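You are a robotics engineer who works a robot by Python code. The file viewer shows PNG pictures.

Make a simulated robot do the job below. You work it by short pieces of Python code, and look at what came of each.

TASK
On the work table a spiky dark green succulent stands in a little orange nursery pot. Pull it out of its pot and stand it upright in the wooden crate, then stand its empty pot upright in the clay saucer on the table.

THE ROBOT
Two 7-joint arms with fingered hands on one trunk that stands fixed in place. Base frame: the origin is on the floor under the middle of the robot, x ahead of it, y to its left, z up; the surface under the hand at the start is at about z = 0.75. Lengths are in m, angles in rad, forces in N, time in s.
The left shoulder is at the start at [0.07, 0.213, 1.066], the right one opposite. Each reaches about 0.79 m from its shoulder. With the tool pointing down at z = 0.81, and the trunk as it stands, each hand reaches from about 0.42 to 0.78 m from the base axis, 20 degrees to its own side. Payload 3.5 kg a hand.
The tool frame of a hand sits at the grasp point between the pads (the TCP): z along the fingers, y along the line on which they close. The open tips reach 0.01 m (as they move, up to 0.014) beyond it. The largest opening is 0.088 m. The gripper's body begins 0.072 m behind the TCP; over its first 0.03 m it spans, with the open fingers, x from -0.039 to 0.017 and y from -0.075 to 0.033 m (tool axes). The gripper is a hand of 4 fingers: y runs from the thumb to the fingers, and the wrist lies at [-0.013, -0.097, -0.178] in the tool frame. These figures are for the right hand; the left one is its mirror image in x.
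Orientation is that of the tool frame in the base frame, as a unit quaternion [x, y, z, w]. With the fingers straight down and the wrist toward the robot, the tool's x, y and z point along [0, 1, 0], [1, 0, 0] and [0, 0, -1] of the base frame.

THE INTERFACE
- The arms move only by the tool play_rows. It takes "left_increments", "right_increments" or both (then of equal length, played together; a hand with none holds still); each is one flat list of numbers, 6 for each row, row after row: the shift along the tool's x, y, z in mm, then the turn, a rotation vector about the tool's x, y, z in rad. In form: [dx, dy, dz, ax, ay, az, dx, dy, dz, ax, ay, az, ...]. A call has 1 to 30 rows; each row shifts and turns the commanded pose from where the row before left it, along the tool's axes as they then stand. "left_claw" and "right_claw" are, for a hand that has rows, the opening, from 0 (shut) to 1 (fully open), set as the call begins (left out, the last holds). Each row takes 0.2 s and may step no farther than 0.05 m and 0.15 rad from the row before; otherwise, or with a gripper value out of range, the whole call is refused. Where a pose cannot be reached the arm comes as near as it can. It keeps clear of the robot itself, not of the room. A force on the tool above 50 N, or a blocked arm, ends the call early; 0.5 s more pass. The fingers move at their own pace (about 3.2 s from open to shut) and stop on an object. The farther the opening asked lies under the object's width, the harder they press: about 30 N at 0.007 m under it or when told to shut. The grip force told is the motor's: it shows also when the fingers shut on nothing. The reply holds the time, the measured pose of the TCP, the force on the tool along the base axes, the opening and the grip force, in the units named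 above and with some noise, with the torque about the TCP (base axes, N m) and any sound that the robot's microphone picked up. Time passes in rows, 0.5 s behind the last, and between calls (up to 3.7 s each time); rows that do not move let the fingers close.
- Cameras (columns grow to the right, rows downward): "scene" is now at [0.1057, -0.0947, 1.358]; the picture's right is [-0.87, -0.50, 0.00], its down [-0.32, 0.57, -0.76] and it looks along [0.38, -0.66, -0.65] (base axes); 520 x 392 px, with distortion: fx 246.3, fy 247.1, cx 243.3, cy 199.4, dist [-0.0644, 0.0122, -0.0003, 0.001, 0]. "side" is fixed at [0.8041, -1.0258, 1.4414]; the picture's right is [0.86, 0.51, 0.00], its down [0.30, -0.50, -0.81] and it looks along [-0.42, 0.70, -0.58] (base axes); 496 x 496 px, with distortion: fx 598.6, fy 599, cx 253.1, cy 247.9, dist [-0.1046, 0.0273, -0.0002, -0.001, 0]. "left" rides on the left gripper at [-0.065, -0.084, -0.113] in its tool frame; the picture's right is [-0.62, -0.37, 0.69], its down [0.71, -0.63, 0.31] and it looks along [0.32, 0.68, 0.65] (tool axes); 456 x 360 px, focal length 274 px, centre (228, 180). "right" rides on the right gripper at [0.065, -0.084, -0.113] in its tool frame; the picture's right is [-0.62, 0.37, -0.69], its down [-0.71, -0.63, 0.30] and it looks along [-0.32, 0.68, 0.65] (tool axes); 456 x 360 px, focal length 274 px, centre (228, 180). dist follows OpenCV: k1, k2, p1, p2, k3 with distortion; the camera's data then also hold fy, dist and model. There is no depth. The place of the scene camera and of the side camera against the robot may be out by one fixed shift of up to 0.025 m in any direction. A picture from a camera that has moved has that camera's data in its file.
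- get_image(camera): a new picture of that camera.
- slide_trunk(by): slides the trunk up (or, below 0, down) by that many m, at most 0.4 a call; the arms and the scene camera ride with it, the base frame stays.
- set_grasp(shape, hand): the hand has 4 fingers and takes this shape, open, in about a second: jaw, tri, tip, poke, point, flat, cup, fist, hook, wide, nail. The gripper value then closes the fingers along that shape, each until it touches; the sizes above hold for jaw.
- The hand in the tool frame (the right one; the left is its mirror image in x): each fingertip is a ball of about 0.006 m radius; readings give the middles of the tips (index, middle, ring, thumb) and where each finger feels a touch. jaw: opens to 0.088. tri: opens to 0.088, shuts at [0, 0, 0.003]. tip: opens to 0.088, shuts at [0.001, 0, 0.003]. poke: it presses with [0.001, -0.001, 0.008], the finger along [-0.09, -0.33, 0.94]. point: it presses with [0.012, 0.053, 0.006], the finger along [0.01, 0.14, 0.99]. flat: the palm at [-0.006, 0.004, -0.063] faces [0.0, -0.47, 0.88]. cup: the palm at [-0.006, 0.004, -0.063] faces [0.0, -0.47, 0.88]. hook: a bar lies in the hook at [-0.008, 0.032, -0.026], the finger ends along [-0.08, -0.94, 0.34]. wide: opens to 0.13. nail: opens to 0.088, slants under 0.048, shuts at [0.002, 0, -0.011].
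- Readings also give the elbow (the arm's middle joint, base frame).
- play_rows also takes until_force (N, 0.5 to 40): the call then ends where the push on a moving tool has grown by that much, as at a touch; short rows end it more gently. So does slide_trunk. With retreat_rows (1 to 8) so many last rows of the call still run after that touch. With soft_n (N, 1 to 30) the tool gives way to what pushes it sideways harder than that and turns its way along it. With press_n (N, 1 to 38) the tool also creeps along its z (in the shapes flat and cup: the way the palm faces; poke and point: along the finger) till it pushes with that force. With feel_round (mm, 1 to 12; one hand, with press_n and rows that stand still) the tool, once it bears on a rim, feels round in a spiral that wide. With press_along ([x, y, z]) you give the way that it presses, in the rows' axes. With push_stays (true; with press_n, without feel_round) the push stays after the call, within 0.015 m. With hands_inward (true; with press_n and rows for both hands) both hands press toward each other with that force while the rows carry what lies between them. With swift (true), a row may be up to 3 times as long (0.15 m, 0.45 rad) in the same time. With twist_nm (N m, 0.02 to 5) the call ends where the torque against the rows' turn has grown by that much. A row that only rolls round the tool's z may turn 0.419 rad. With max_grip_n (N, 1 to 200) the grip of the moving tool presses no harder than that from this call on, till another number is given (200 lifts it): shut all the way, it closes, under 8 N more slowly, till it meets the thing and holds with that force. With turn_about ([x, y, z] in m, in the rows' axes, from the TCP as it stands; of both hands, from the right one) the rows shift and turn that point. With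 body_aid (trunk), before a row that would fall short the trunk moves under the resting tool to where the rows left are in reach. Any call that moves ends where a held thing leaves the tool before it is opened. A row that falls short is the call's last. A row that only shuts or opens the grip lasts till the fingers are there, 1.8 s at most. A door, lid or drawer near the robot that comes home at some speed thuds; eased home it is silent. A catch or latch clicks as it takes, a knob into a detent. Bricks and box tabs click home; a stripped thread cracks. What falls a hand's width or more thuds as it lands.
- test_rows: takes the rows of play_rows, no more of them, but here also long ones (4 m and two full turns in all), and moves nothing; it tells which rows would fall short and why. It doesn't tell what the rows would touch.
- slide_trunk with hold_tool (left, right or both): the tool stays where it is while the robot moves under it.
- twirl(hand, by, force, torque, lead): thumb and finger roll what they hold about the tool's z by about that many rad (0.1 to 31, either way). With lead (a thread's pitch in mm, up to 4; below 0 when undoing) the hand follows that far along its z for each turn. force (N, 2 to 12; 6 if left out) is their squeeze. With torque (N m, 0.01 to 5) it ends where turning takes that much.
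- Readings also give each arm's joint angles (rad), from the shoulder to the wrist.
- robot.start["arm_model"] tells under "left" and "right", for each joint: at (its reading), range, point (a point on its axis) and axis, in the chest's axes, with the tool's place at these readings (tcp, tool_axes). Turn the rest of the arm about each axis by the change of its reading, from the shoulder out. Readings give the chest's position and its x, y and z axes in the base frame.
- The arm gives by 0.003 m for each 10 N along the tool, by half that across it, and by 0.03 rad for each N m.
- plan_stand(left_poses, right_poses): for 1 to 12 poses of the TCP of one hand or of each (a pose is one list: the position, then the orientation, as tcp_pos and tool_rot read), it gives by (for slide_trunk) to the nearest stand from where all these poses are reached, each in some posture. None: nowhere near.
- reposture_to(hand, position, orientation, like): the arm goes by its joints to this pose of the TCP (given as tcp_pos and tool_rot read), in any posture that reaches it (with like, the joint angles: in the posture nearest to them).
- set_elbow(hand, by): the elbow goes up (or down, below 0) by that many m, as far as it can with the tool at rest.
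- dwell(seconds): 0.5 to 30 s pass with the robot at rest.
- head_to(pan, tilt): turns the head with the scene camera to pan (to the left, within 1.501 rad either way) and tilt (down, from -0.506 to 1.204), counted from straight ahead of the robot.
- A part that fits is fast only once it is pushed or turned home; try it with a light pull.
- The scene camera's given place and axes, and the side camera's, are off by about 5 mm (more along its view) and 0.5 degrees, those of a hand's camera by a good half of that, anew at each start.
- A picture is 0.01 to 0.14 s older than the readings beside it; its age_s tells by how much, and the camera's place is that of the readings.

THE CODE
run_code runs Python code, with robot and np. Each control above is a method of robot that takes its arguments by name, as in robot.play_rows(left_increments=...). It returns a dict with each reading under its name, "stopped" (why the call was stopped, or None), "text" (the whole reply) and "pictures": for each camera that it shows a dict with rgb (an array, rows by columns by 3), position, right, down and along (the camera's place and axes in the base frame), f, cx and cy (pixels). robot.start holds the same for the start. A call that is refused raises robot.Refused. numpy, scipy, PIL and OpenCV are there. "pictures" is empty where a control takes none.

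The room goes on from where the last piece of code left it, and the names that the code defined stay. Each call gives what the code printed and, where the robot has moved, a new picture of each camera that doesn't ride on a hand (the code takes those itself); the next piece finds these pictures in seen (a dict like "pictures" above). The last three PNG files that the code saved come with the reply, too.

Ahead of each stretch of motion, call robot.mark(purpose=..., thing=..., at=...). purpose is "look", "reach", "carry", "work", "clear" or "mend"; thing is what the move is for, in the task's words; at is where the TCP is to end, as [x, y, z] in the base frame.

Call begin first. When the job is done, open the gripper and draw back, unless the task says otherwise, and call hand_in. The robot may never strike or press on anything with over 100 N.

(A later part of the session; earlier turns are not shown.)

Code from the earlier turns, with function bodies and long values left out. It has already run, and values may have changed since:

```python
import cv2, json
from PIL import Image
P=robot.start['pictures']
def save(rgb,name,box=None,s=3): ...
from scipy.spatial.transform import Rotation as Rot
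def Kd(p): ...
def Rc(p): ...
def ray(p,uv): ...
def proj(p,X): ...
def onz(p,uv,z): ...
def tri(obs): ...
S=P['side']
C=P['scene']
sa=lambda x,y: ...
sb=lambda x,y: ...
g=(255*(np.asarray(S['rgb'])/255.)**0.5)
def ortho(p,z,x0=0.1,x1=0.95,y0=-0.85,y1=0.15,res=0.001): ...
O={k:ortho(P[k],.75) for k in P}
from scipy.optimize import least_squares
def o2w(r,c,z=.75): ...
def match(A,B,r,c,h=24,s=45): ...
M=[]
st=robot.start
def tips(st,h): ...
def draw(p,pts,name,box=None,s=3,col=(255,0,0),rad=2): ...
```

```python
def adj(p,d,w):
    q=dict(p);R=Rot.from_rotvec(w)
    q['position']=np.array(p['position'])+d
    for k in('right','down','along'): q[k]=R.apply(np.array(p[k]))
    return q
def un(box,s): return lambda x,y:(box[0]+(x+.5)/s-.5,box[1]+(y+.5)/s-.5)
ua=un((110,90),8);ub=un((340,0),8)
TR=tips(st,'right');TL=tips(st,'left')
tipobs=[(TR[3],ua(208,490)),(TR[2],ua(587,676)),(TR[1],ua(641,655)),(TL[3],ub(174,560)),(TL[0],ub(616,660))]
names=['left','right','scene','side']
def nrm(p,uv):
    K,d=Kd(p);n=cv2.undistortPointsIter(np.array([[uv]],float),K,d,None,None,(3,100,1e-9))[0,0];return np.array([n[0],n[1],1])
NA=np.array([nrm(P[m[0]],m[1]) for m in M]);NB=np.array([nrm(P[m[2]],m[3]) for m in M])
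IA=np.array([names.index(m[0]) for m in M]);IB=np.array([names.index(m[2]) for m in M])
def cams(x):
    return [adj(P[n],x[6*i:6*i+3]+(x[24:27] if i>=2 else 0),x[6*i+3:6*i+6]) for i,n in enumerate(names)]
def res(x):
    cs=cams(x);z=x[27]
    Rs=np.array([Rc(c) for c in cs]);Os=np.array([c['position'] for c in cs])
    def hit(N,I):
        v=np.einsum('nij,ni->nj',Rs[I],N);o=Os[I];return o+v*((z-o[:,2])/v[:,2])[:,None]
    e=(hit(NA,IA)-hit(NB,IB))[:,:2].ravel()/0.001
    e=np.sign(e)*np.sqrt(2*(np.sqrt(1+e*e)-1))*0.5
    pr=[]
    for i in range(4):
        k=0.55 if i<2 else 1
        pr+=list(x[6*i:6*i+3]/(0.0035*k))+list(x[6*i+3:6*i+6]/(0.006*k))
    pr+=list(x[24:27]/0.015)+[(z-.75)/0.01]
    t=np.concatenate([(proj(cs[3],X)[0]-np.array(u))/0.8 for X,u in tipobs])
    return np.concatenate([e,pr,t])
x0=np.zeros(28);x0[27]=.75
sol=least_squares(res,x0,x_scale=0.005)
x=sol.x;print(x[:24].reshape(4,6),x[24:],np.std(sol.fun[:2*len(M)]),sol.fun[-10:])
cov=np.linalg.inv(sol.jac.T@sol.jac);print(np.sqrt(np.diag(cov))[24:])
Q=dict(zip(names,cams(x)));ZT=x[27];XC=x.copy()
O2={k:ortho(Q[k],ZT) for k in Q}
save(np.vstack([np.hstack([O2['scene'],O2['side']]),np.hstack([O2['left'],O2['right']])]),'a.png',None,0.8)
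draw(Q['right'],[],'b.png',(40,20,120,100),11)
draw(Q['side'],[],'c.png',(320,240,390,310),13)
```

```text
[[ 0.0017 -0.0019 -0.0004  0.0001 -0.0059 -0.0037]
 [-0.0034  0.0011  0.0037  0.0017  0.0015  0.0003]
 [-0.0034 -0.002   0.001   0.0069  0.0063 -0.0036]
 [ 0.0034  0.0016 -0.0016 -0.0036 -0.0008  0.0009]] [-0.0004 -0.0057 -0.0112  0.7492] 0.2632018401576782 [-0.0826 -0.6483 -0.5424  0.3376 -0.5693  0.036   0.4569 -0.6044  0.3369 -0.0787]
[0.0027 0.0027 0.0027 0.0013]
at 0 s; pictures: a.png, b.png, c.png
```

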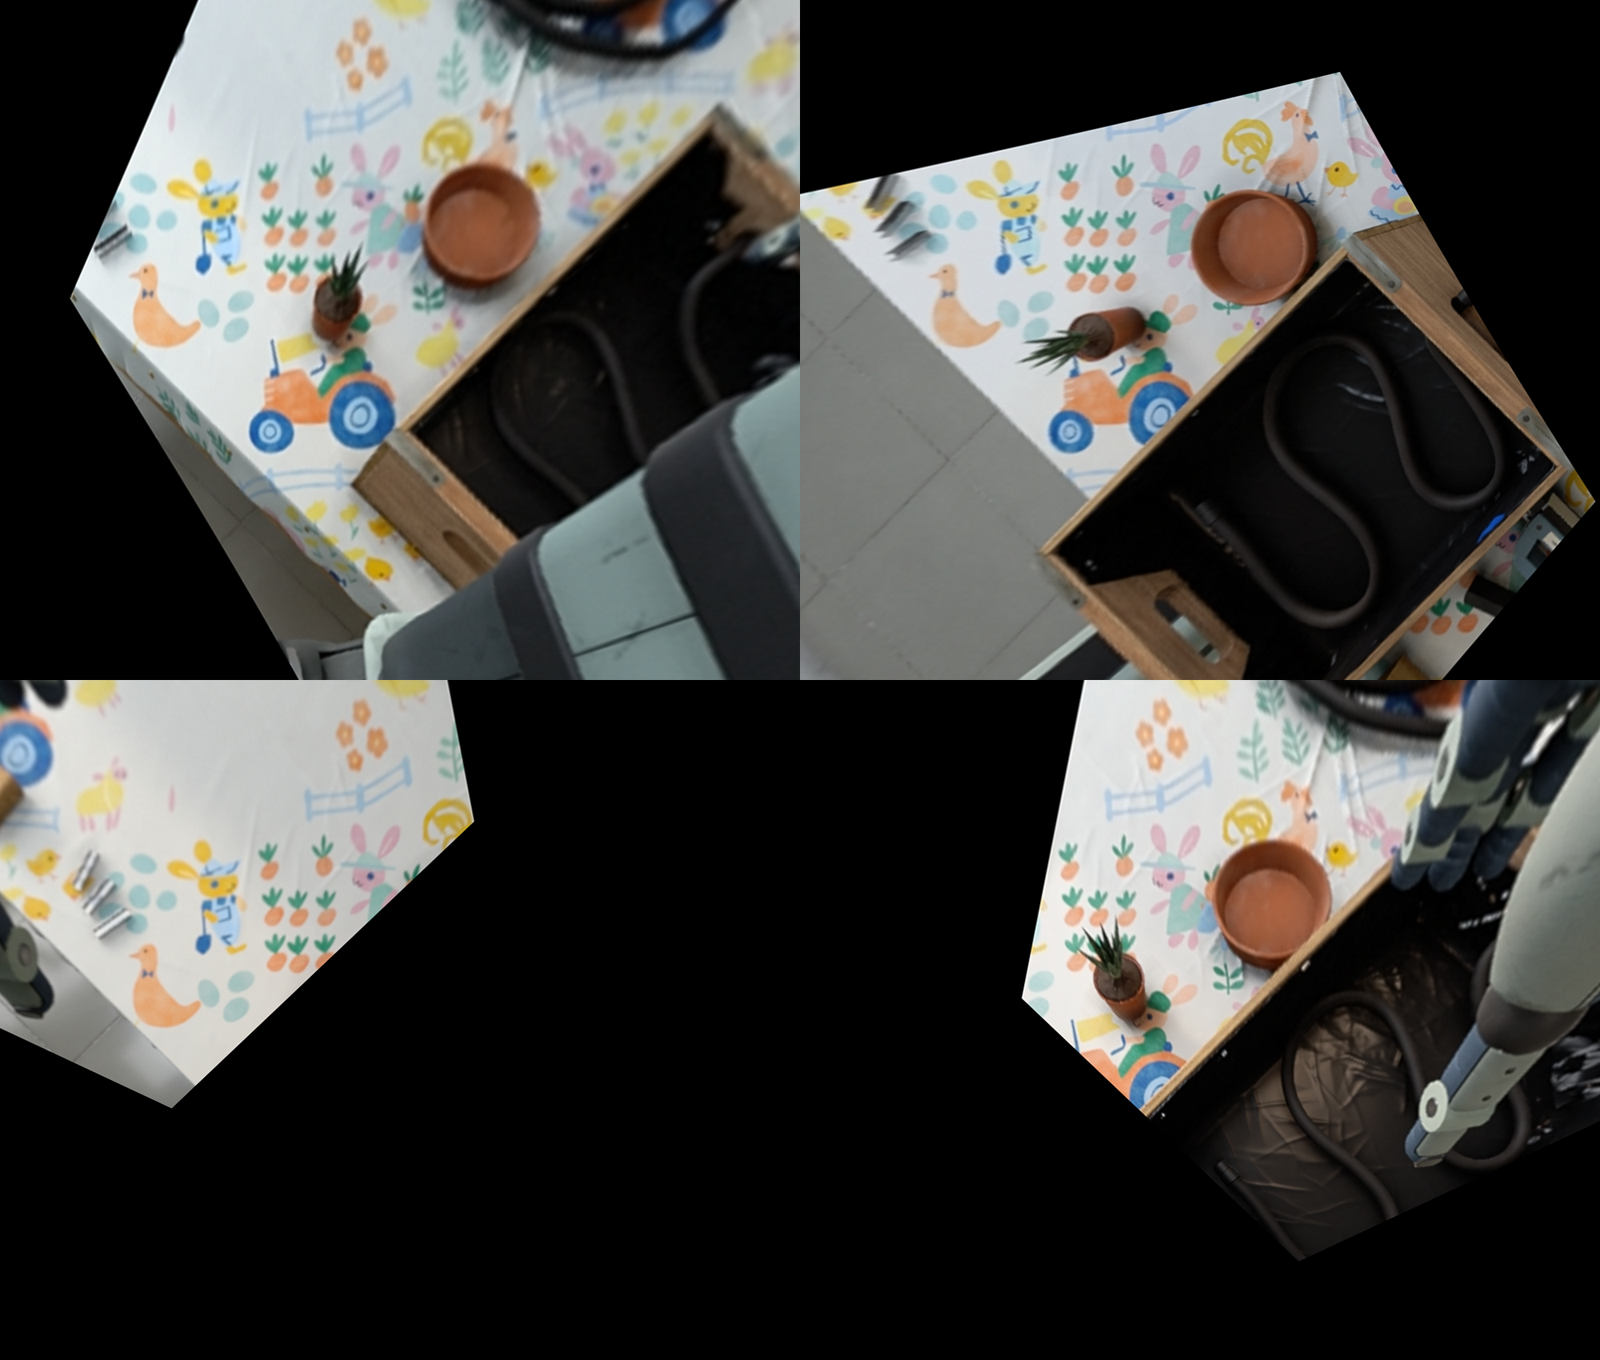

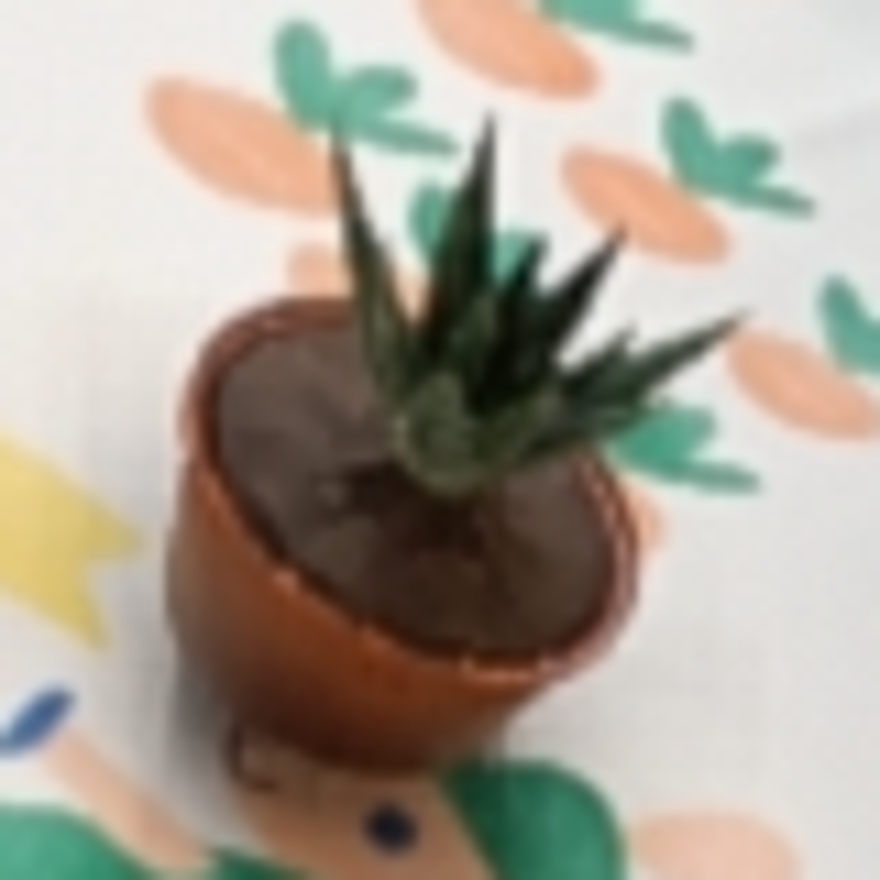

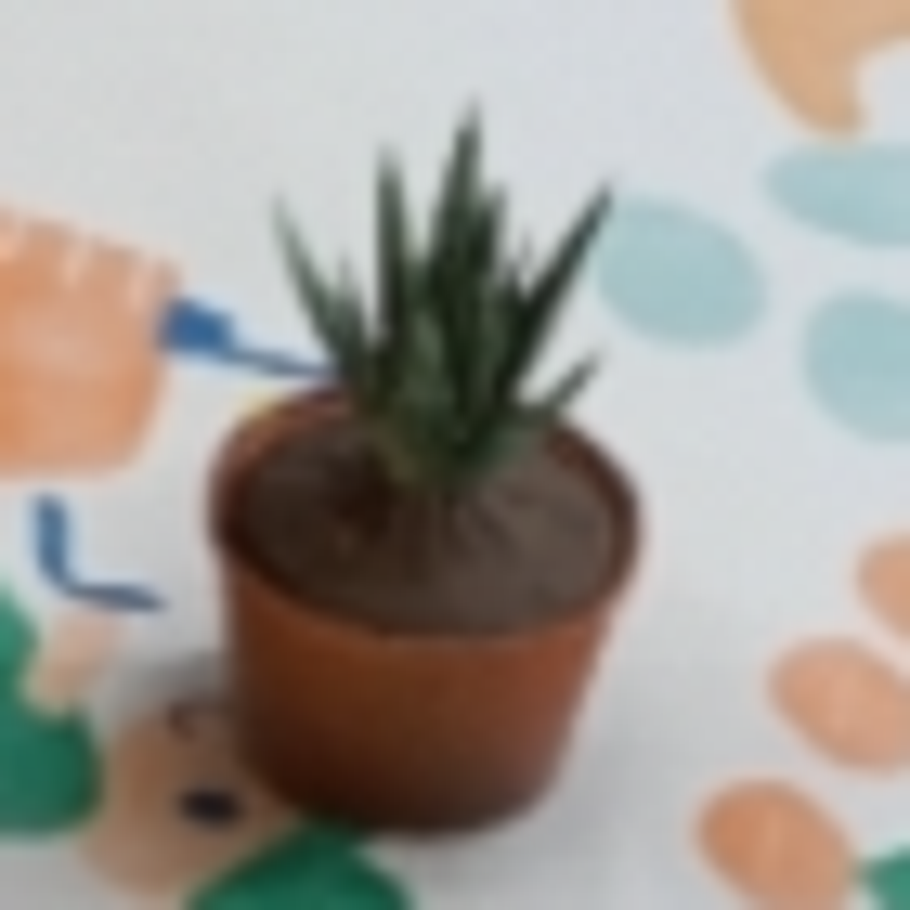

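```python
ur=un((40,20),11);us=un((320,240),13)
def fitcirc(obs,x0,fixz=None):
    def f(x):
        z=x[2] if fixz is None else fixz
        return [np.linalg.norm(onz(p,u,z)[:2]-x[:2])-x[3] for p,u in obs]
    s=least_squares(f,x0);return s.x,np.std(s.fun)
rim=[(Q['right'],ur(*u)) for u in [(178,410),(200,345),(290,296),(638,560),(610,640),(520,680),(370,640),(280,585),(200,480),(605,460)]]+[(Q['side'],us(*u)) for u in [(208,500),(240,430),(320,388),(642,520),(600,445),(600,605),(450,645),(300,610)]]+[(Q['scene'],sb(*u)) for u in [(203,665),(330,570),(380,610),(260,722)]]
c,e=fitcirc(rim,[.545,-.26,.795,.027]);print('rim',c,e);POT=c
bot=[(Q['right'],ur(*u)) for u in [(170,610),(230,710),(320,765),(420,775),(480,745)]]+[(Q['side'],us(*u)) for u in [(250,770),(320,815),(420,835),(500,820),(545,780)]]+[(Q['scene'],sb(*u)) for u in [(310,760),(360,745),(392,700)]]
print('bot',*fitcirc(bot,[.545,-.26,.75,.02],ZT))
print('plant base',*tri([(Q['right'],ur(440,470)),(Q['side'],us(435,470))]))
# leaf tips
LR=[(335,130),(492,113),(540,235),(625,230),(632,328),(745,315)]
LS=[(278,200),(385,148),(475,105),(497,190),(612,183),(597,355),(343,260),(525,240)]
LC=[(232,505),(285,515),(212,548),(182,595)]
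for a in LR:
    for b in LS:
        X,e=tri([(Q['right'],ur(*a)),(Q['side'],us(*b))])
        if e[0]<0.0016: 
            u=proj(Q['scene'],X)[0];print(a,b,X,X-POT[:3],e,((u-[90,190])+.5)*8)
sr=[(Q['side'],sa(*u)) for u in [(125,850),(190,720),(370,657),(560,700),(703,890),(640,1020),(440,1090),(230,1020)]]+[(Q['scene'],sb(*u)) for u in [(294,260),(380,160),(510,114),(600,140),(638,210),(560,320),(420,362),(330,325)]]
c,e=fitcirc(sr,[.65,-.43,.78,.06]);print('saucer',c,e);SAU=c
sf=[(Q['side'],sa(*u)) for u in [(180,890),(250,780),(400,748),(560,810),(635,930)]]+[(Q['scene'],sb(*u)) for u in [(342,270),(400,195),(510,163),(590,200)]]
print('saucer floor',*fitcirc(sf,[.65,-.43,.76,.05]))
uc=un((0,200),3);u2=un((0,0),2)
print('hose end',*tri([(Q['side'],uc(645,252)),(Q['right'],u2(38,428))]))
print('staple',*tri([(Q['side'],uc(815,307)),(Q['right'],u2(202,310))]))
draw(Q['scene'],[],'a.png',(160,140,290,320),6)
q=dict(Q['right']);q['rgb']=(255*(np.asarray(q['rgb'])/255.)**0.5);draw(q,[],'b.png',None,3)
```

```text
rim [ 0.545  -0.2612  0.7887  0.0286] 0.0004304898686281225
bot [ 0.5447 -0.2618  0.75    0.0206] 0.0007307175293192075
plant base [ 0.5453 -0.2617  0.7948] [0.0011, 0.0011]
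(335, 130) (475, 105) [ 0.5363 -0.2368  0.8349] [-0.0087  0.0244  0.0462] [0.001, 0.001] [202.3904 630.7243]
(492, 113) (612, 183) [ 0.5581 -0.2415  0.8343] [0.0131 0.0198 0.0456] [0.0001, 0.0001] [168.8358 589.9095]
(540, 235) (497, 190) [ 0.5474 -0.2573  0.8382] [0.0024 0.0039 0.0495] [0.0012, 0.0012] [227.7982 560.5389]
(540, 235) (525, 240) [ 0.5522 -0.2557  0.832 ] [0.0072 0.0055 0.0433] [0.0001, 0.0001] [220.5163 569.2329]
(625, 230) (497, 190) [ 0.5508 -0.2646  0.8454] [ 0.0058 -0.0034  0.0567] [0.0002, 0.0002] [231.6382 525.4082]
(625, 230) (525, 240) [ 0.5555 -0.2632  0.8394] [ 0.0105 -0.002   0.0507] [0.0014, 0.0014] [224.4869 533.6802]
(745, 315) (385, 148) [ 0.542  -0.2843  0.8606] [-0.003  -0.0231  0.0719] [0.0002, 0.0002] [284.1008 463.0115]
(745, 315) (597, 355) [ 0.5697 -0.2745  0.8329] [ 0.0247 -0.0133  0.0442] [0.0001, 0.0001] [230.0217 502.4271]
saucer [ 0.6464 -0.4363  0.7759  0.069 ] 0.0016002074786273322
saucer floor [ 0.6486 -0.4366  0.7603  0.0545] 0.0011204620976098347
hose end [ 0.3383 -0.3739  0.7712] [0.0006, 0.0006]
staple [ 0.4574 -0.3832  0.7902] [0.0021, 0.0021]
at 0 s; pictures: a.png, b.png
```

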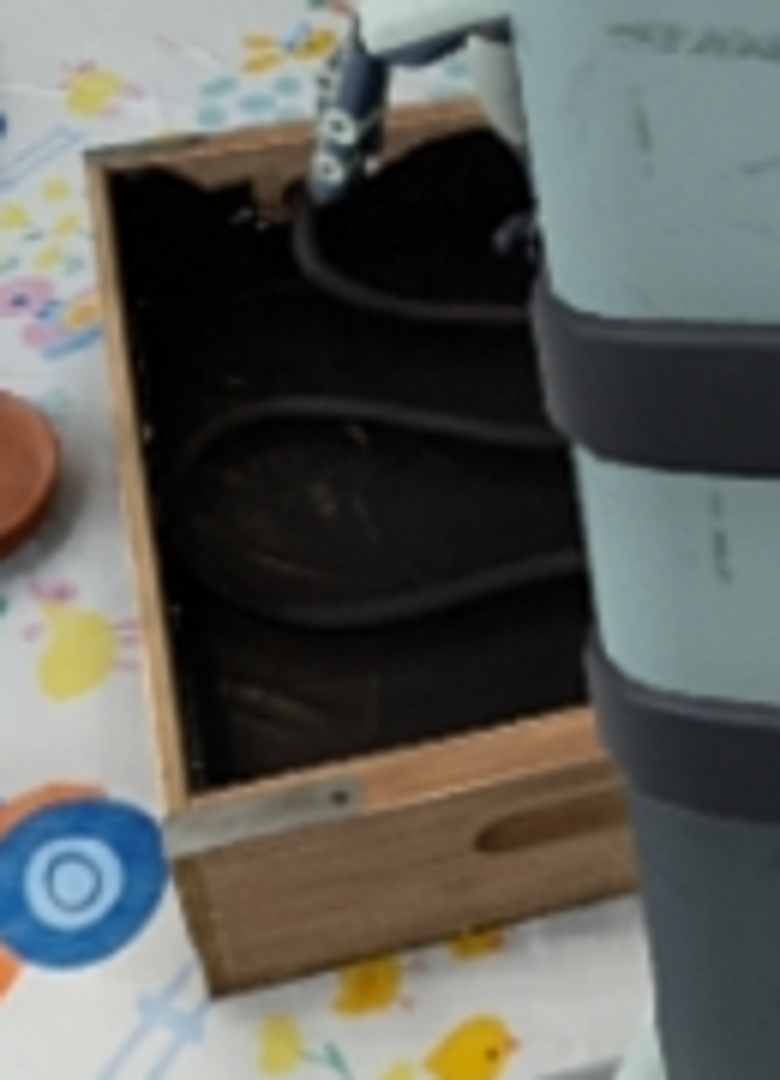

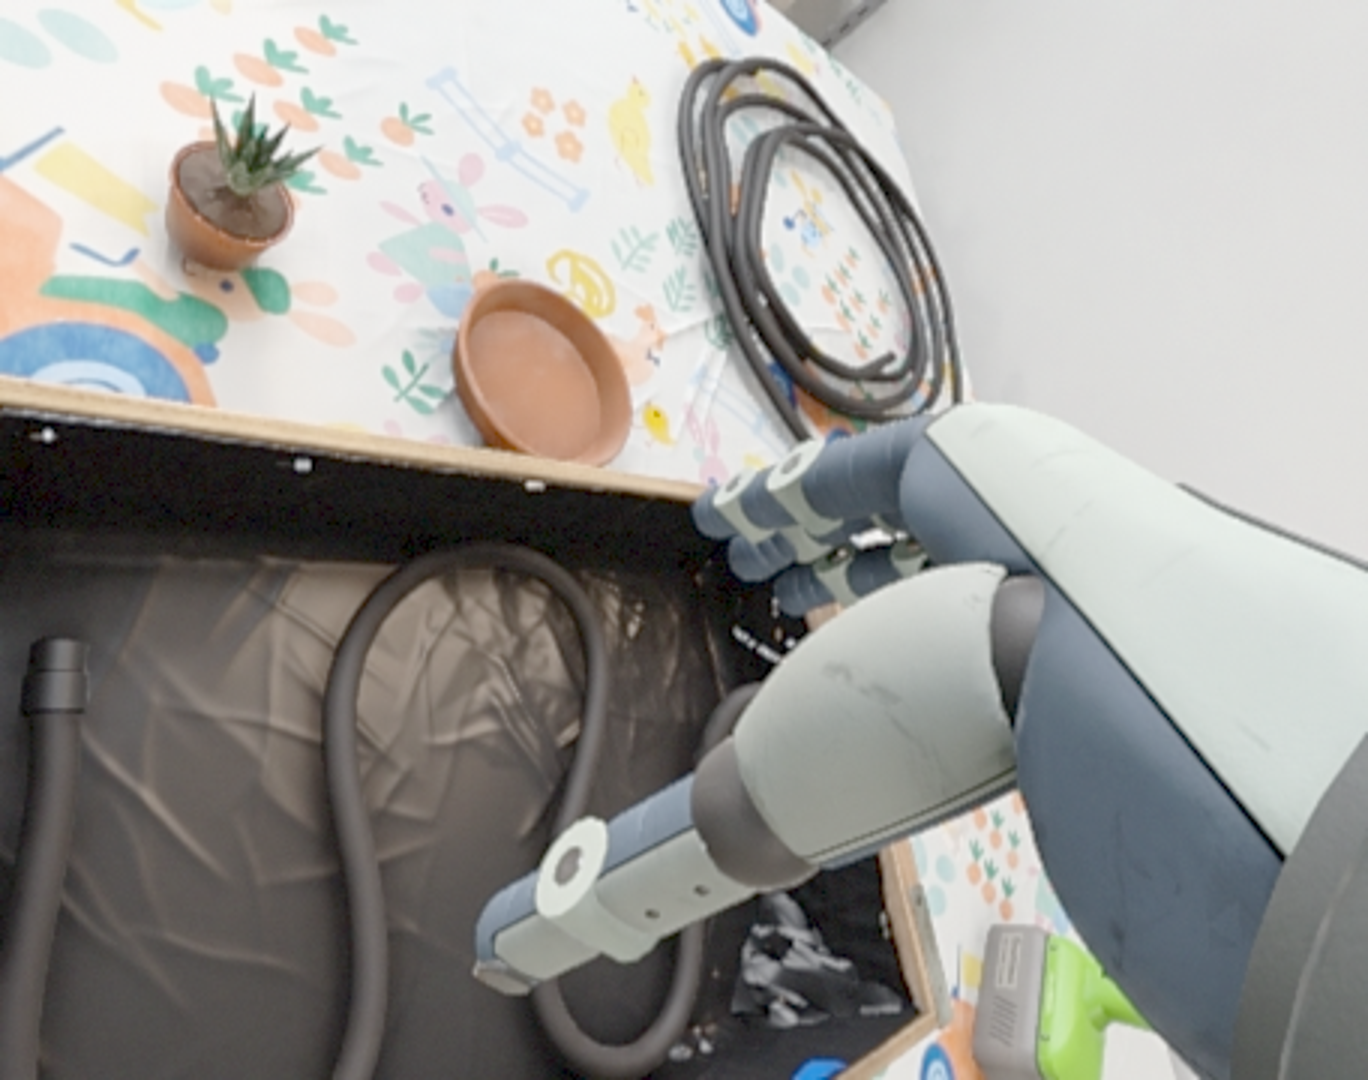

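```python
ud=un((160,140),6);u3=un((0,0),3)
print('screw',*tri([(Q['side'],uc(622,68)),(Q['scene'],ud(341,797))]))
c1,e=tri([(Q['side'],uc(738,57)),(Q['scene'],ud(165,825))]);print('near-left',c1,e)
c2,e=tri([(Q['side'],uc(1022,690)),(Q['scene'],ud(85,152))]);print('far-left',c2,e)
c3,e=tri([(Q['side'],uc(125,875)),(Q['right'],u3(945,1022))]);print('far-right',c3,e)
ZR=(c1[2]+c2[2])/2
c4=onz(Q['side'],uc(145,135),ZR);print(c4, onz(Q['scene'],ud(212,997),ZT))
CR=np.array([c1,c2,c3,c4])
ims=[]
for k in ['side','right','scene']:
    im=ortho(Q[k],0.771,0.1,0.75,-0.85,-0.2)
    im=(255*(im/255.)**0.55).astype(np.uint8)
    w2=lambda X:(int(round((-0.2-X[1])*1000)),int(round((0.75-X[0])*1000)))
    cv2.polylines(im,[np.array([w2(c) for c in CR])],True,(255,0,0),1)
    for gx in np.arange(.2,.71,.1):
        for gy in np.arange(-.8,-.25,.1):
            cv2.circle(im,w2((gx,gy)),2,(0,255,0),-1);cv2.putText(im,'%.1f,%.1f'%(gx,gy),w2((gx,gy)),0,.35,(0,255,0))
    ims.append(im)
save(np.hstack(ims),'a.png',None,1)
```

```text
screw [ 0.3026 -0.3383  0.8658] [0.0001, 0.0001]
near-left [ 0.3528 -0.2956  0.8658] [0.0008, 0.0008]
far-left [ 0.6751 -0.6177  0.8694] [0.0006, 0.0006]
far-right [ 0.4421 -0.8481  0.8665] [0.0013, 0.0013]
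[ 0.1175 -0.5273  0.8676] [ 0.3444 -0.289   0.7492]
at 0 s; pictures: a.png
```

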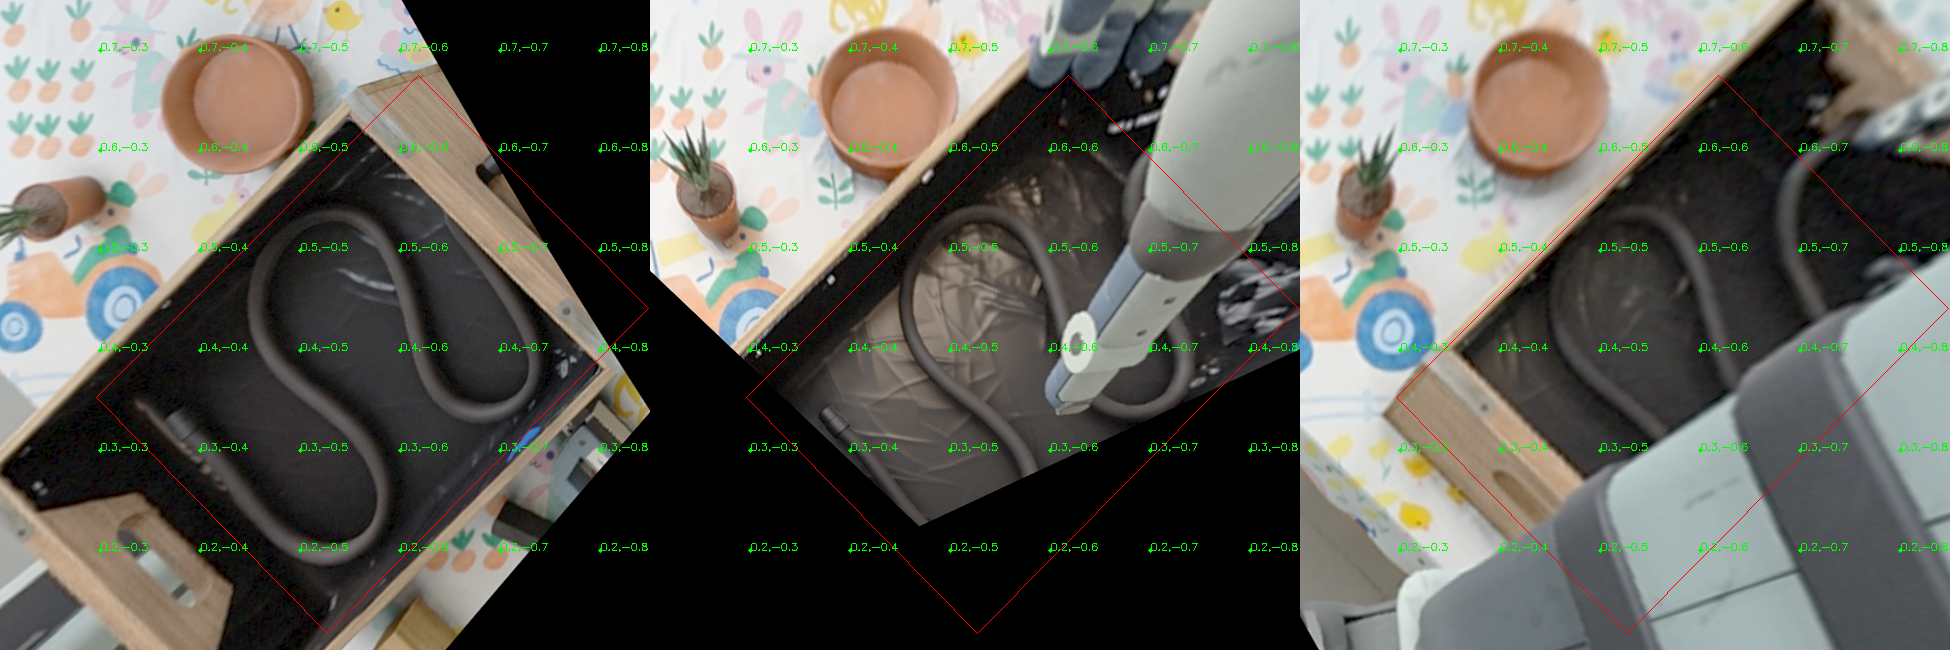

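```python
from scipy.spatial.transform import Slerp
from scipy.special import comb
def Rside(a,p):
    a,p=np.radians([a,p]);z=np.array([np.cos(p)*np.cos(a),np.cos(p)*np.sin(a),-np.sin(p)]);y=np.array([-np.sin(a),np.cos(a),0])
    return Rot.from_matrix(np.array([np.cross(y,z),y,z]).T)
def Rtop(a):
    a=np.radians(a);y=np.array([np.cos(a),np.sin(a),0]);z=np.array([0,0,-1.])
    return Rot.from_matrix(np.array([np.cross(y,z),y,z]).T)
def pose(st,h): return np.array(st[h+'_tcp_pos'],float),Rot.from_quat(st[h+'_tool_rot'])
def ease(n,r=0.3):
    t=(np.arange(n)+.5)/n;v=np.minimum(1,np.minimum(t,1-t)/r);v=np.sin(v*np.pi/2)
    return np.clip(np.cumsum(v)/v.sum(),0,1)
def path(ctrl,R0,R1,n,rs=(0,1)):
    ctrl=np.array(ctrl,float);k=len(ctrl)-1;t=np.linspace(0,1,400)
    B=sum(comb(k,i)*(t**i*(1-t)**(k-i))[:,None]*ctrl[i] for i in range(k+1))
    L=np.r_[0,np.cumsum(np.linalg.norm(np.diff(B,axis=0),axis=1))]+1e-9*t;L/=L[-1]
    s=ease(n);sl=Slerp([0,1],Rot.concatenate([R0,R1]))
    return [(np.array([np.interp(u,L,B[:,j]) for j in range(3)]),sl(float(np.clip((u-rs[0])/(rs[1]-rs[0]),0,1)))) for u in s]
def rows(p0,poses):
    out=[];p,R=p0
    for q,Rq in poses:
        out+=list(R.inv().apply(q-p)*1000)+list((R.inv()*Rq).as_rotvec());p,R=q,Rq
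    return [float(v) for v in out]
def mx(r):
    r=np.array(r).reshape(-1,6);return np.linalg.norm(r[:,:3],axis=1).max(),np.linalg.norm(r[:,3:],axis=1).max()
PC=np.array([0.545,-0.2615,0])
pl_=lambda p,R:[float(v) for v in list(p)+list(R.as_quat())]
L0=pose(st,'left');R0=pose(st,'right')
for a,p in [(-90,30),(-80,30),(-100,30),(-90,40)]:
    RL=Rside(a,p);gl=PC+[0,0,.778];pre=gl-RL.apply([0,0,.07])
    RR=Rtop(55);gr=PC+[0,0,.808];prr=gr+[0,0,.09]
    pL=path([L0[0],pre-RL.apply([0,0,.1]),pre],L0[1],RL,14)+path([pre,gl],RL,RL,5)
    pR=path([R0[0],prr+[0,0,.12],prr],R0[1],RR,14)+path([prr,gr],RR,RR,5)
    r=robot.test_rows(left_increments=rows(L0,pL),right_increments=rows(R0,pR))
    print(a,p,mx(rows(L0,pL)),mx(rows(R0,pR)),r['text'])
    print(' camdist',np.linalg.norm(gl+RL.apply([-.065,-.084,-.113])-gr-RR.apply([.065,-.084,-.113])))
    print(robot.plan_stand(left_poses=[pl_(gl,RL),pl_(pre,RL)],right_poses=[pl_(gr,RR),pl_([.44,-.53,.815],Rtop(0)),pl_([.647,-.436,.785],Rtop(0))])['text'])
print(robot.plan_stand(left_poses=[pl_([.647,-.436,.785],Rside(-75,25))])['text'])
```

```text
-90 30 (np.float64(28.114649208649755), np.float64(0.09552875034456439)) (np.float64(32.81695790108767), np.float64(0.08757859573305453)) every row is in reach
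left fingertips at the last pose, as now bent (base frame): [[0.593, -0.266, 0.782], [0.594, -0.26, 0.77], [0.594, -0.251, 0.759], [0.494, -0.263, 0.778]]
right fingertips at the last pose, as now bent (base frame): [[0.567, -0.217, 0.807], [0.579, -0.224, 0.806], [0.591, -0.232, 0.809], [0.515, -0.301, 0.808]]
 camdist 0.10297237503551439
by: -0.2
-80 30 (np.float64(27.995242417681393), np.float64(0.09673202235711273)) (np.float64(32.81695790108767), np.float64(0.08757859573305453)) every row is in reach
left fingertips at the last pose, as now bent (base frame): [[0.593, -0.258, 0.782], [0.593, -0.252, 0.77], [0.591, -0.242, 0.759], [0.495, -0.272, 0.778]]
right fingertips at the last pose, as now bent (base frame): [[0.567, -0.217, 0.807], [0.579, -0.224, 0.806], [0.591, -0.232, 0.809], [0.515, -0.301, 0.808]]
 camdist 0.08704907329258585
by: -0.2
-100 30 (np.float64(28.397231703320035), np.float64(0.09670983955934216)) (np.float64(32.81695790108767), np.float64(0.08757859573305453)) every row is in reach
left fingertips at the last pose, as now bent (base frame): [[0.592, -0.275, 0.782], [0.594, -0.269, 0.77], [0.595, -0.26, 0.759], [0.495, -0.255, 0.778]]
right fingertips at the last pose, as now bent (base frame): [[0.567, -0.217, 0.807], [0.579, -0.224, 0.806], [0.591, -0.232, 0.809], [0.515, -0.301, 0.808]]
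 camdist 0.118412812699752
by: -0.2
-90 40 (np.float64(27.148588299571074), np.float64(0.07962879956957347)) (np.float64(32.81695790108767), np.float64(0.08757859573305453)) every row is in reach
left fingertips at the last pose, as now bent (base frame): [[0.593, -0.267, 0.782], [0.594, -0.259, 0.77], [0.594, -0.247, 0.761], [0.494, -0.263, 0.778]]
right fingertips at the last pose, as now bent (base frame): [[0.567, -0.217, 0.807], [0.579, -0.224, 0.806], [0.591, -0.232, 0.809], [0.515, -0.301, 0.808]]
 camdist 0.08093073453808589
by: -0.1
by: None
at 0 s; pictures: scene, side
```

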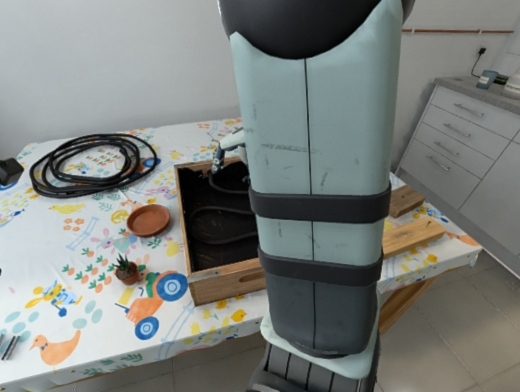

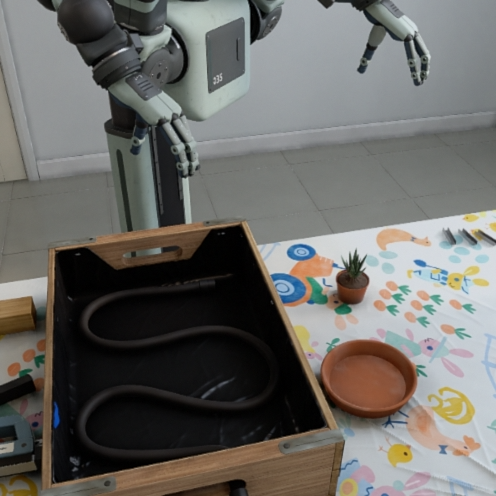

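```python
AM=st['arm_model'];CH=np.array(st['chest position'])
def fk(h,q,ch):
    m=AM[h];R=np.eye(3);t=np.zeros(3);pts=[]
    for i in range(7):
        p=np.array(m['point'][i]);a=np.array(m['axis'][i]);pts.append(R@p+t+ch)
        Ri=Rot.from_rotvec(a/np.linalg.norm(a)*(q[i]-m['at'][i])).as_matrix()
        t=R@(p-Ri@p)+t;R=R@Ri
    return R@np.array(m['tcp'])+t+ch,Rot.from_matrix(R@np.array(m['tool_axes']).T),np.array(pts)
def ik(h,p,R,q0,ch):
    rg=np.array(AM[h]['range'])
    def f(q):
        a,b,_=fk(h,q,ch);return np.r_[(a-p)*10,(b*R.inv()).as_rotvec()*2,0.03*(q-q0)]
    s=least_squares(f,np.clip(q0,rg[:,0]+1e-3,rg[:,1]-1e-3),bounds=(rg[:,0],rg[:,1]));return s.x,np.linalg.norm(s.fun[:3])/10
RL=Rside(-90,30);gl=PC+[0,0,.778];pre=gl-RL.apply([0,0,.07])
for nm,kw in [('L',dict(left_poses=[pl_(gl,RL)])),('Rplant',dict(right_poses=[pl_(gr,RR)])),('Rcrate',dict(right_poses=[pl_([.44,-.53,.815],Rtop(0))])),('Rsau',dict(right_poses=[pl_([.647,-.436,.785],Rtop(0))]))]:
    print(nm,robot.plan_stand(**kw)['text'])
for dz in [0,-.1,-.15]:
    ch=CH+[0,0,dz];print('dz',dz)
    q=np.array(st['left_joint angles'])
    for p,R in path([L0[0]+[0,0,dz],pre-RL.apply([0,0,.1]),pre],L0[1],RL,8)+[(gl,RL)]: q,e=ik('left',p,R,q,ch)
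    print(' L',q,round(e,4),fk('left',q,ch)[2][[3,4,5]].ravel())
    q=np.array(st['right_joint angles'])
    for p,R in path([R0[0]+[0,0,dz],prr+[0,0,.1],prr],R0[1],RR,8)+[(gr,RR)]: q,e=ik('right',p,R,q,ch)
    print(' R',q,round(e,4),fk('right',q,ch)[2][[3,4,5]].ravel())
    for p,R in [(gr+[0,0,.15],RR),(np.array([.5,-.4,.97]),Rtop(25)),(np.array([.44,-.53,.96]),Rtop(0)),(np.array([.44,-.53,.815]),Rtop(0)),(np.array([.647,-.436,.785]),Rtop(0))]:
        q,e=ik('right',p,R,q,ch);print(' R',q,round(e,4),fk('right',q,ch)[2][[3,4,5]].ravel())
```

```text
L by: -0.2
Rplant by: 0.0
Rcrate by: 0.0
Rsau by: -0.1
dz 0
 L [ 1.4603 -0.2174  0.8933  1.0932 -0.0838  0.4124  0.0876] 0.0 [ 0.3505  0.1257  1.0176  0.4312 -0.0416  0.8933  0.448  -0.1012  0.8561]
 R [ 2.0374  0.0988 -0.5861  1.4377 -1.1131 -0.161  -0.7864] 0.0 [ 0.3423 -0.2592  1.1773  0.4646 -0.3839  1.0379  0.4997 -0.3481  0.9858]
 R [ 2.354   0.0766 -0.646   1.418  -1.2305 -0.4202 -0.5725] 0.0 [ 0.2943 -0.254   1.2576  0.4524 -0.3877  1.1736  0.4997 -0.3481  1.1358]
 R [ 2.4825  0.1825 -0.9099  1.6095 -1.1091 -0.3304 -0.4962] 0.0 [ 0.2596 -0.29    1.2825  0.3606 -0.4666  1.19    0.4175 -0.4524  1.1478]
 R [ 2.5316  0.3536 -1.1118  1.6098 -0.9904 -0.2761 -0.4031] 0.0 [ 0.2344 -0.3405  1.2795  0.2867 -0.5348  1.1825  0.3431 -0.5426  1.1378]
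 R [ 2.2259  0.5206 -0.9173  1.621  -0.9131  0.0199 -0.5591] 0.0 [ 0.2753 -0.3808  1.2026  0.3006 -0.5433  1.0513  0.3431 -0.5426  0.9929]
 R [ 1.8463  0.3513 -0.4575  0.9351 -0.5637 -0.1934 -0.03  ] 0.0001 [ 0.3402 -0.3278  1.1167  0.4961 -0.4481  1.0111  0.5499 -0.4486  0.9628]
dz -0.1
 L [ 1.7079 -0.1423  1.0389  1.3093  0.1164  0.4259  0.2091] 0.0 [ 0.3587  0.1449  0.9917  0.4318 -0.0435  0.8964  0.4481 -0.1012  0.856 ]
 R [ 2.261   0.0727 -0.6375  1.4615 -1.1871 -0.3252 -0.6663] 0.0 [ 0.3113 -0.2527  1.136   0.4561 -0.3855  1.0296  0.4998 -0.3481  0.9858]
 R [ 2.5062  0.1631 -0.549   1.2155 -1.2869 -0.6791 -0.3278] 0.0 [ 0.2616 -0.2768  1.185   0.4485 -0.3955  1.1548  0.4997 -0.3481  1.1358]
 R [ 2.665   0.2065 -0.8749  1.4215 -1.1403 -0.5959 -0.2897] 0.0 [ 0.2173 -0.2962  1.2113  0.3518 -0.4702  1.1722  0.4175 -0.4524  1.1479]
 R [ 2.7222  0.3201 -1.1145  1.4468 -1.0008 -0.5502 -0.2431] 0.0 [ 0.1928 -0.3314  1.2104  0.2767 -0.5335  1.165   0.3431 -0.5426  1.1378]
 R [ 2.4786  0.4115 -1.0403  1.6501 -0.9199 -0.1948 -0.488 ] 0.0 [ 0.2423 -0.3549  1.1637  0.2906 -0.536   1.0421  0.3431 -0.5427  0.9929]
 R [ 2.073   0.3109 -0.5535  1.0081 -0.6309 -0.3292  0.0102] 0.0001 [ 0.3246 -0.3189  1.0789  0.4901 -0.4487  1.0033  0.5499 -0.4486  0.9628]
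dz -0.15
 L [ 1.8171 -0.1179  1.1086  1.3581  0.2173  0.3906  0.278 ] 0.0 [ 0.3551  0.1511  0.975   0.429  -0.045   0.8972  0.4481 -0.1012  0.856 ]
 R [ 2.359   0.0822 -0.6353  1.4209 -1.2184 -0.4281 -0.5781] 0.0 [ 0.2934 -0.2553  1.1084  0.4521 -0.3876  1.0232  0.4998 -0.3482  0.9859]
 R [ 2.5617  0.27   -0.3629  1.0711 -1.2374 -0.9055 -0.214 ] 0.0001 [ 0.2474 -0.3026  1.1381  0.4487 -0.3994  1.1379  0.4996 -0.3481  1.1358]
 R [ 2.7613  0.2751 -0.7587  1.2873 -1.0868 -0.7891 -0.1991] 0.0 [ 0.1933 -0.3132  1.1681  0.3491 -0.4731  1.1582  0.4176 -0.4525  1.1479]
 R [ 2.8301  0.348  -1.0355  1.3249 -0.9457 -0.7333 -0.1787] 0.0 [ 0.1668 -0.3379  1.1686  0.2727 -0.534   1.1521  0.3431 -0.5426  1.1378]
 R [ 2.6184  0.3828 -1.0405  1.6262 -0.8679 -0.3385 -0.4564] 0.0 [ 0.2152 -0.3473  1.139   0.2849 -0.532   1.0344  0.3431 -0.5427  0.9929]
 R [ 2.1745  0.3196 -0.5334  0.9953 -0.6147 -0.4473  0.0007] 0.0001 [ 0.3116 -0.3208  1.0533  0.4857 -0.4485  0.996   0.5499 -0.4486  0.9628]
at 0 s; pictures: scene, side
```

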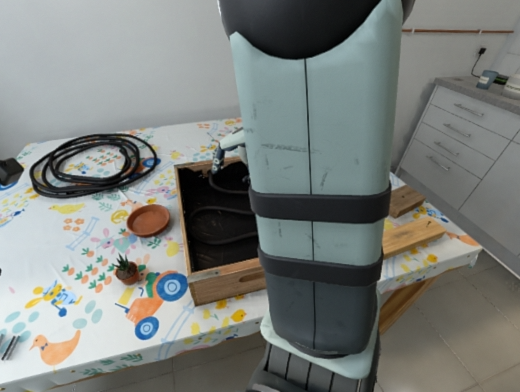

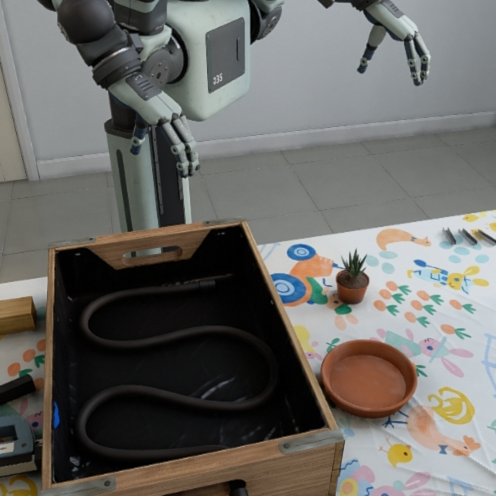

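```python
RL=Rside(-92,30);gl=PC+[0,0,.777];pre=gl-RL.apply([0,0,.06])
RR=Rtop(55);gr=PC+[0,0,.808];prr=gr+[0,0,.08]
robot.mark(purpose='reach',thing='orange nursery pot (left hand) and succulent (right hand)',at=[float(v) for v in pre])
r=robot.set_grasp(shape='tri',hand='left')
r=robot.set_grasp(shape='tri',hand='right')
print(r['left_fingertips'],r['right_fingertips'])
L0=pose(r,'left');R0=pose(r,'right')
pL=path([L0[0],pre-RL.apply([0,0,.09]),pre],L0[1],RL,15)
pR=path([R0[0],prr+[0,0,.12],prr],R0[1],RR,15)
r=robot.play_rows(left_increments=rows(L0,pL),right_increments=rows(R0,pR),left_claw=0.9,right_claw=0.8)
print(r['text']);cur=r
def handcam(h):
    p=robot.get_image(camera=h)['pictures'][h]
    i=names.index(h);Rd=Rc(p).T@Rc(P[h])
    return adj(p,Rd@XC[6*i:6*i+3],Rd@XC[6*i+3:6*i+6]),p
def fixcam(n):
    p=robot.get_image(camera=n)['pictures'][n];i=names.index(n)
    return adj(p,XC[6*i:6*i+3]+XC[24:27],XC[6*i+3:6*i+6])
def circ(c,z,r,n=24): 
    t=np.linspace(0,2*np.pi,n,endpoint=False);return np.c_[c[0]+r*np.cos(t),c[1]+r*np.sin(t),np.full(n,z)]
potm=np.vstack([circ(PC,.7887,.0286),circ(PC,ZT,.0206)])
l1,l1raw=handcam('left');r1,r1raw=handcam('right');s1=fixcam('side')
draw(l1,np.vstack([potm,tips(r,'left'),tips(r,'right')]),'a.png',None,3,(0,255,255))
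draw(r1,np.vstack([potm,tips(r,'left'),tips(r,'right')]),'b.png',None,3,(0,255,255))
draw(s1,np.vstack([potm,tips(r,'left'),tips(r,'right')]),'c.png',(200,60,460,320),4,(0,255,255))
```

```text
[[-0.0063, 0.049, 0.002], [0.0069, 0.0506, 0.0029], [0.0212, -0.0058, -0.0463], [0.0004, -0.0499, 0.0005]] [[0.0067, 0.0485, 0.0022], [-0.0065, 0.0505, 0.0036], [-0.0213, -0.0058, -0.0434], [0.0001, -0.0501, 0.0009]]
clock: 6.0
left_tcp_pos: [0.5475, -0.2098, 0.8077]
left_tool_rot: [0.622, 0.603, -0.359, 0.348]
left_contact_force: [-0.7, 0.8, 0.1]
left_wrist_torque: [0.02, 0.0, 0.03]
left_finger_gap: 0.0784
left_finger_force: 0.0
left_shape: tri
left_fingertips: [[-0.0088, 0.045, 0.0029], [0.0067, 0.0453, 0.0032], [0.0212, -0.0058, -0.0463], [0.0002, -0.0456, 0.0026]]
left_joint angles: [1.593, -0.031, 0.894, 1.358, -0.127, 0.424, 0.052]
left_elbow: [0.3626, 0.1791, 1.0548]
right_tcp_pos: [0.5429, -0.2602, 0.8884]
right_tool_rot: [0.3, 0.954, 0.0, 0.0]
right_contact_force: [0.1, -0.1, -0.2]
right_wrist_torque: [0.02, 0.0, 0.0]
right_finger_gap: 0.0735
right_finger_force: 0.2
right_shape: tri
right_fingertips: [[0.0065, 0.0397, 0.0056], [-0.0062, 0.0408, 0.0022], [-0.0209, -0.006, -0.0472], [0.0, -0.0421, 0.0023]]
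right_joint angles: [2.234, 0.052, -0.66, 1.494, -1.196, -0.272, -0.7]
right_elbow: [0.3155, -0.2451, 1.2291]
left joints allow a turn about the tool's z of: [1.047, -1.396]
right joints allow a turn about the tool's z of: [0.873, -0.698]
trunk travel left (down, up): [-0.629, 0.211]
chest position: [0.0047, -0.0012, 1.0659]
chest axes: [[1.0, 0.0, -0.0037], [0.0, 1.0, 0.001], [0.0037, -0.001, 1.0]]
head pan, tilt: [-1.052, 0.707]
at 6 s; pictures: scene, side, a.png, b.png, c.png
```

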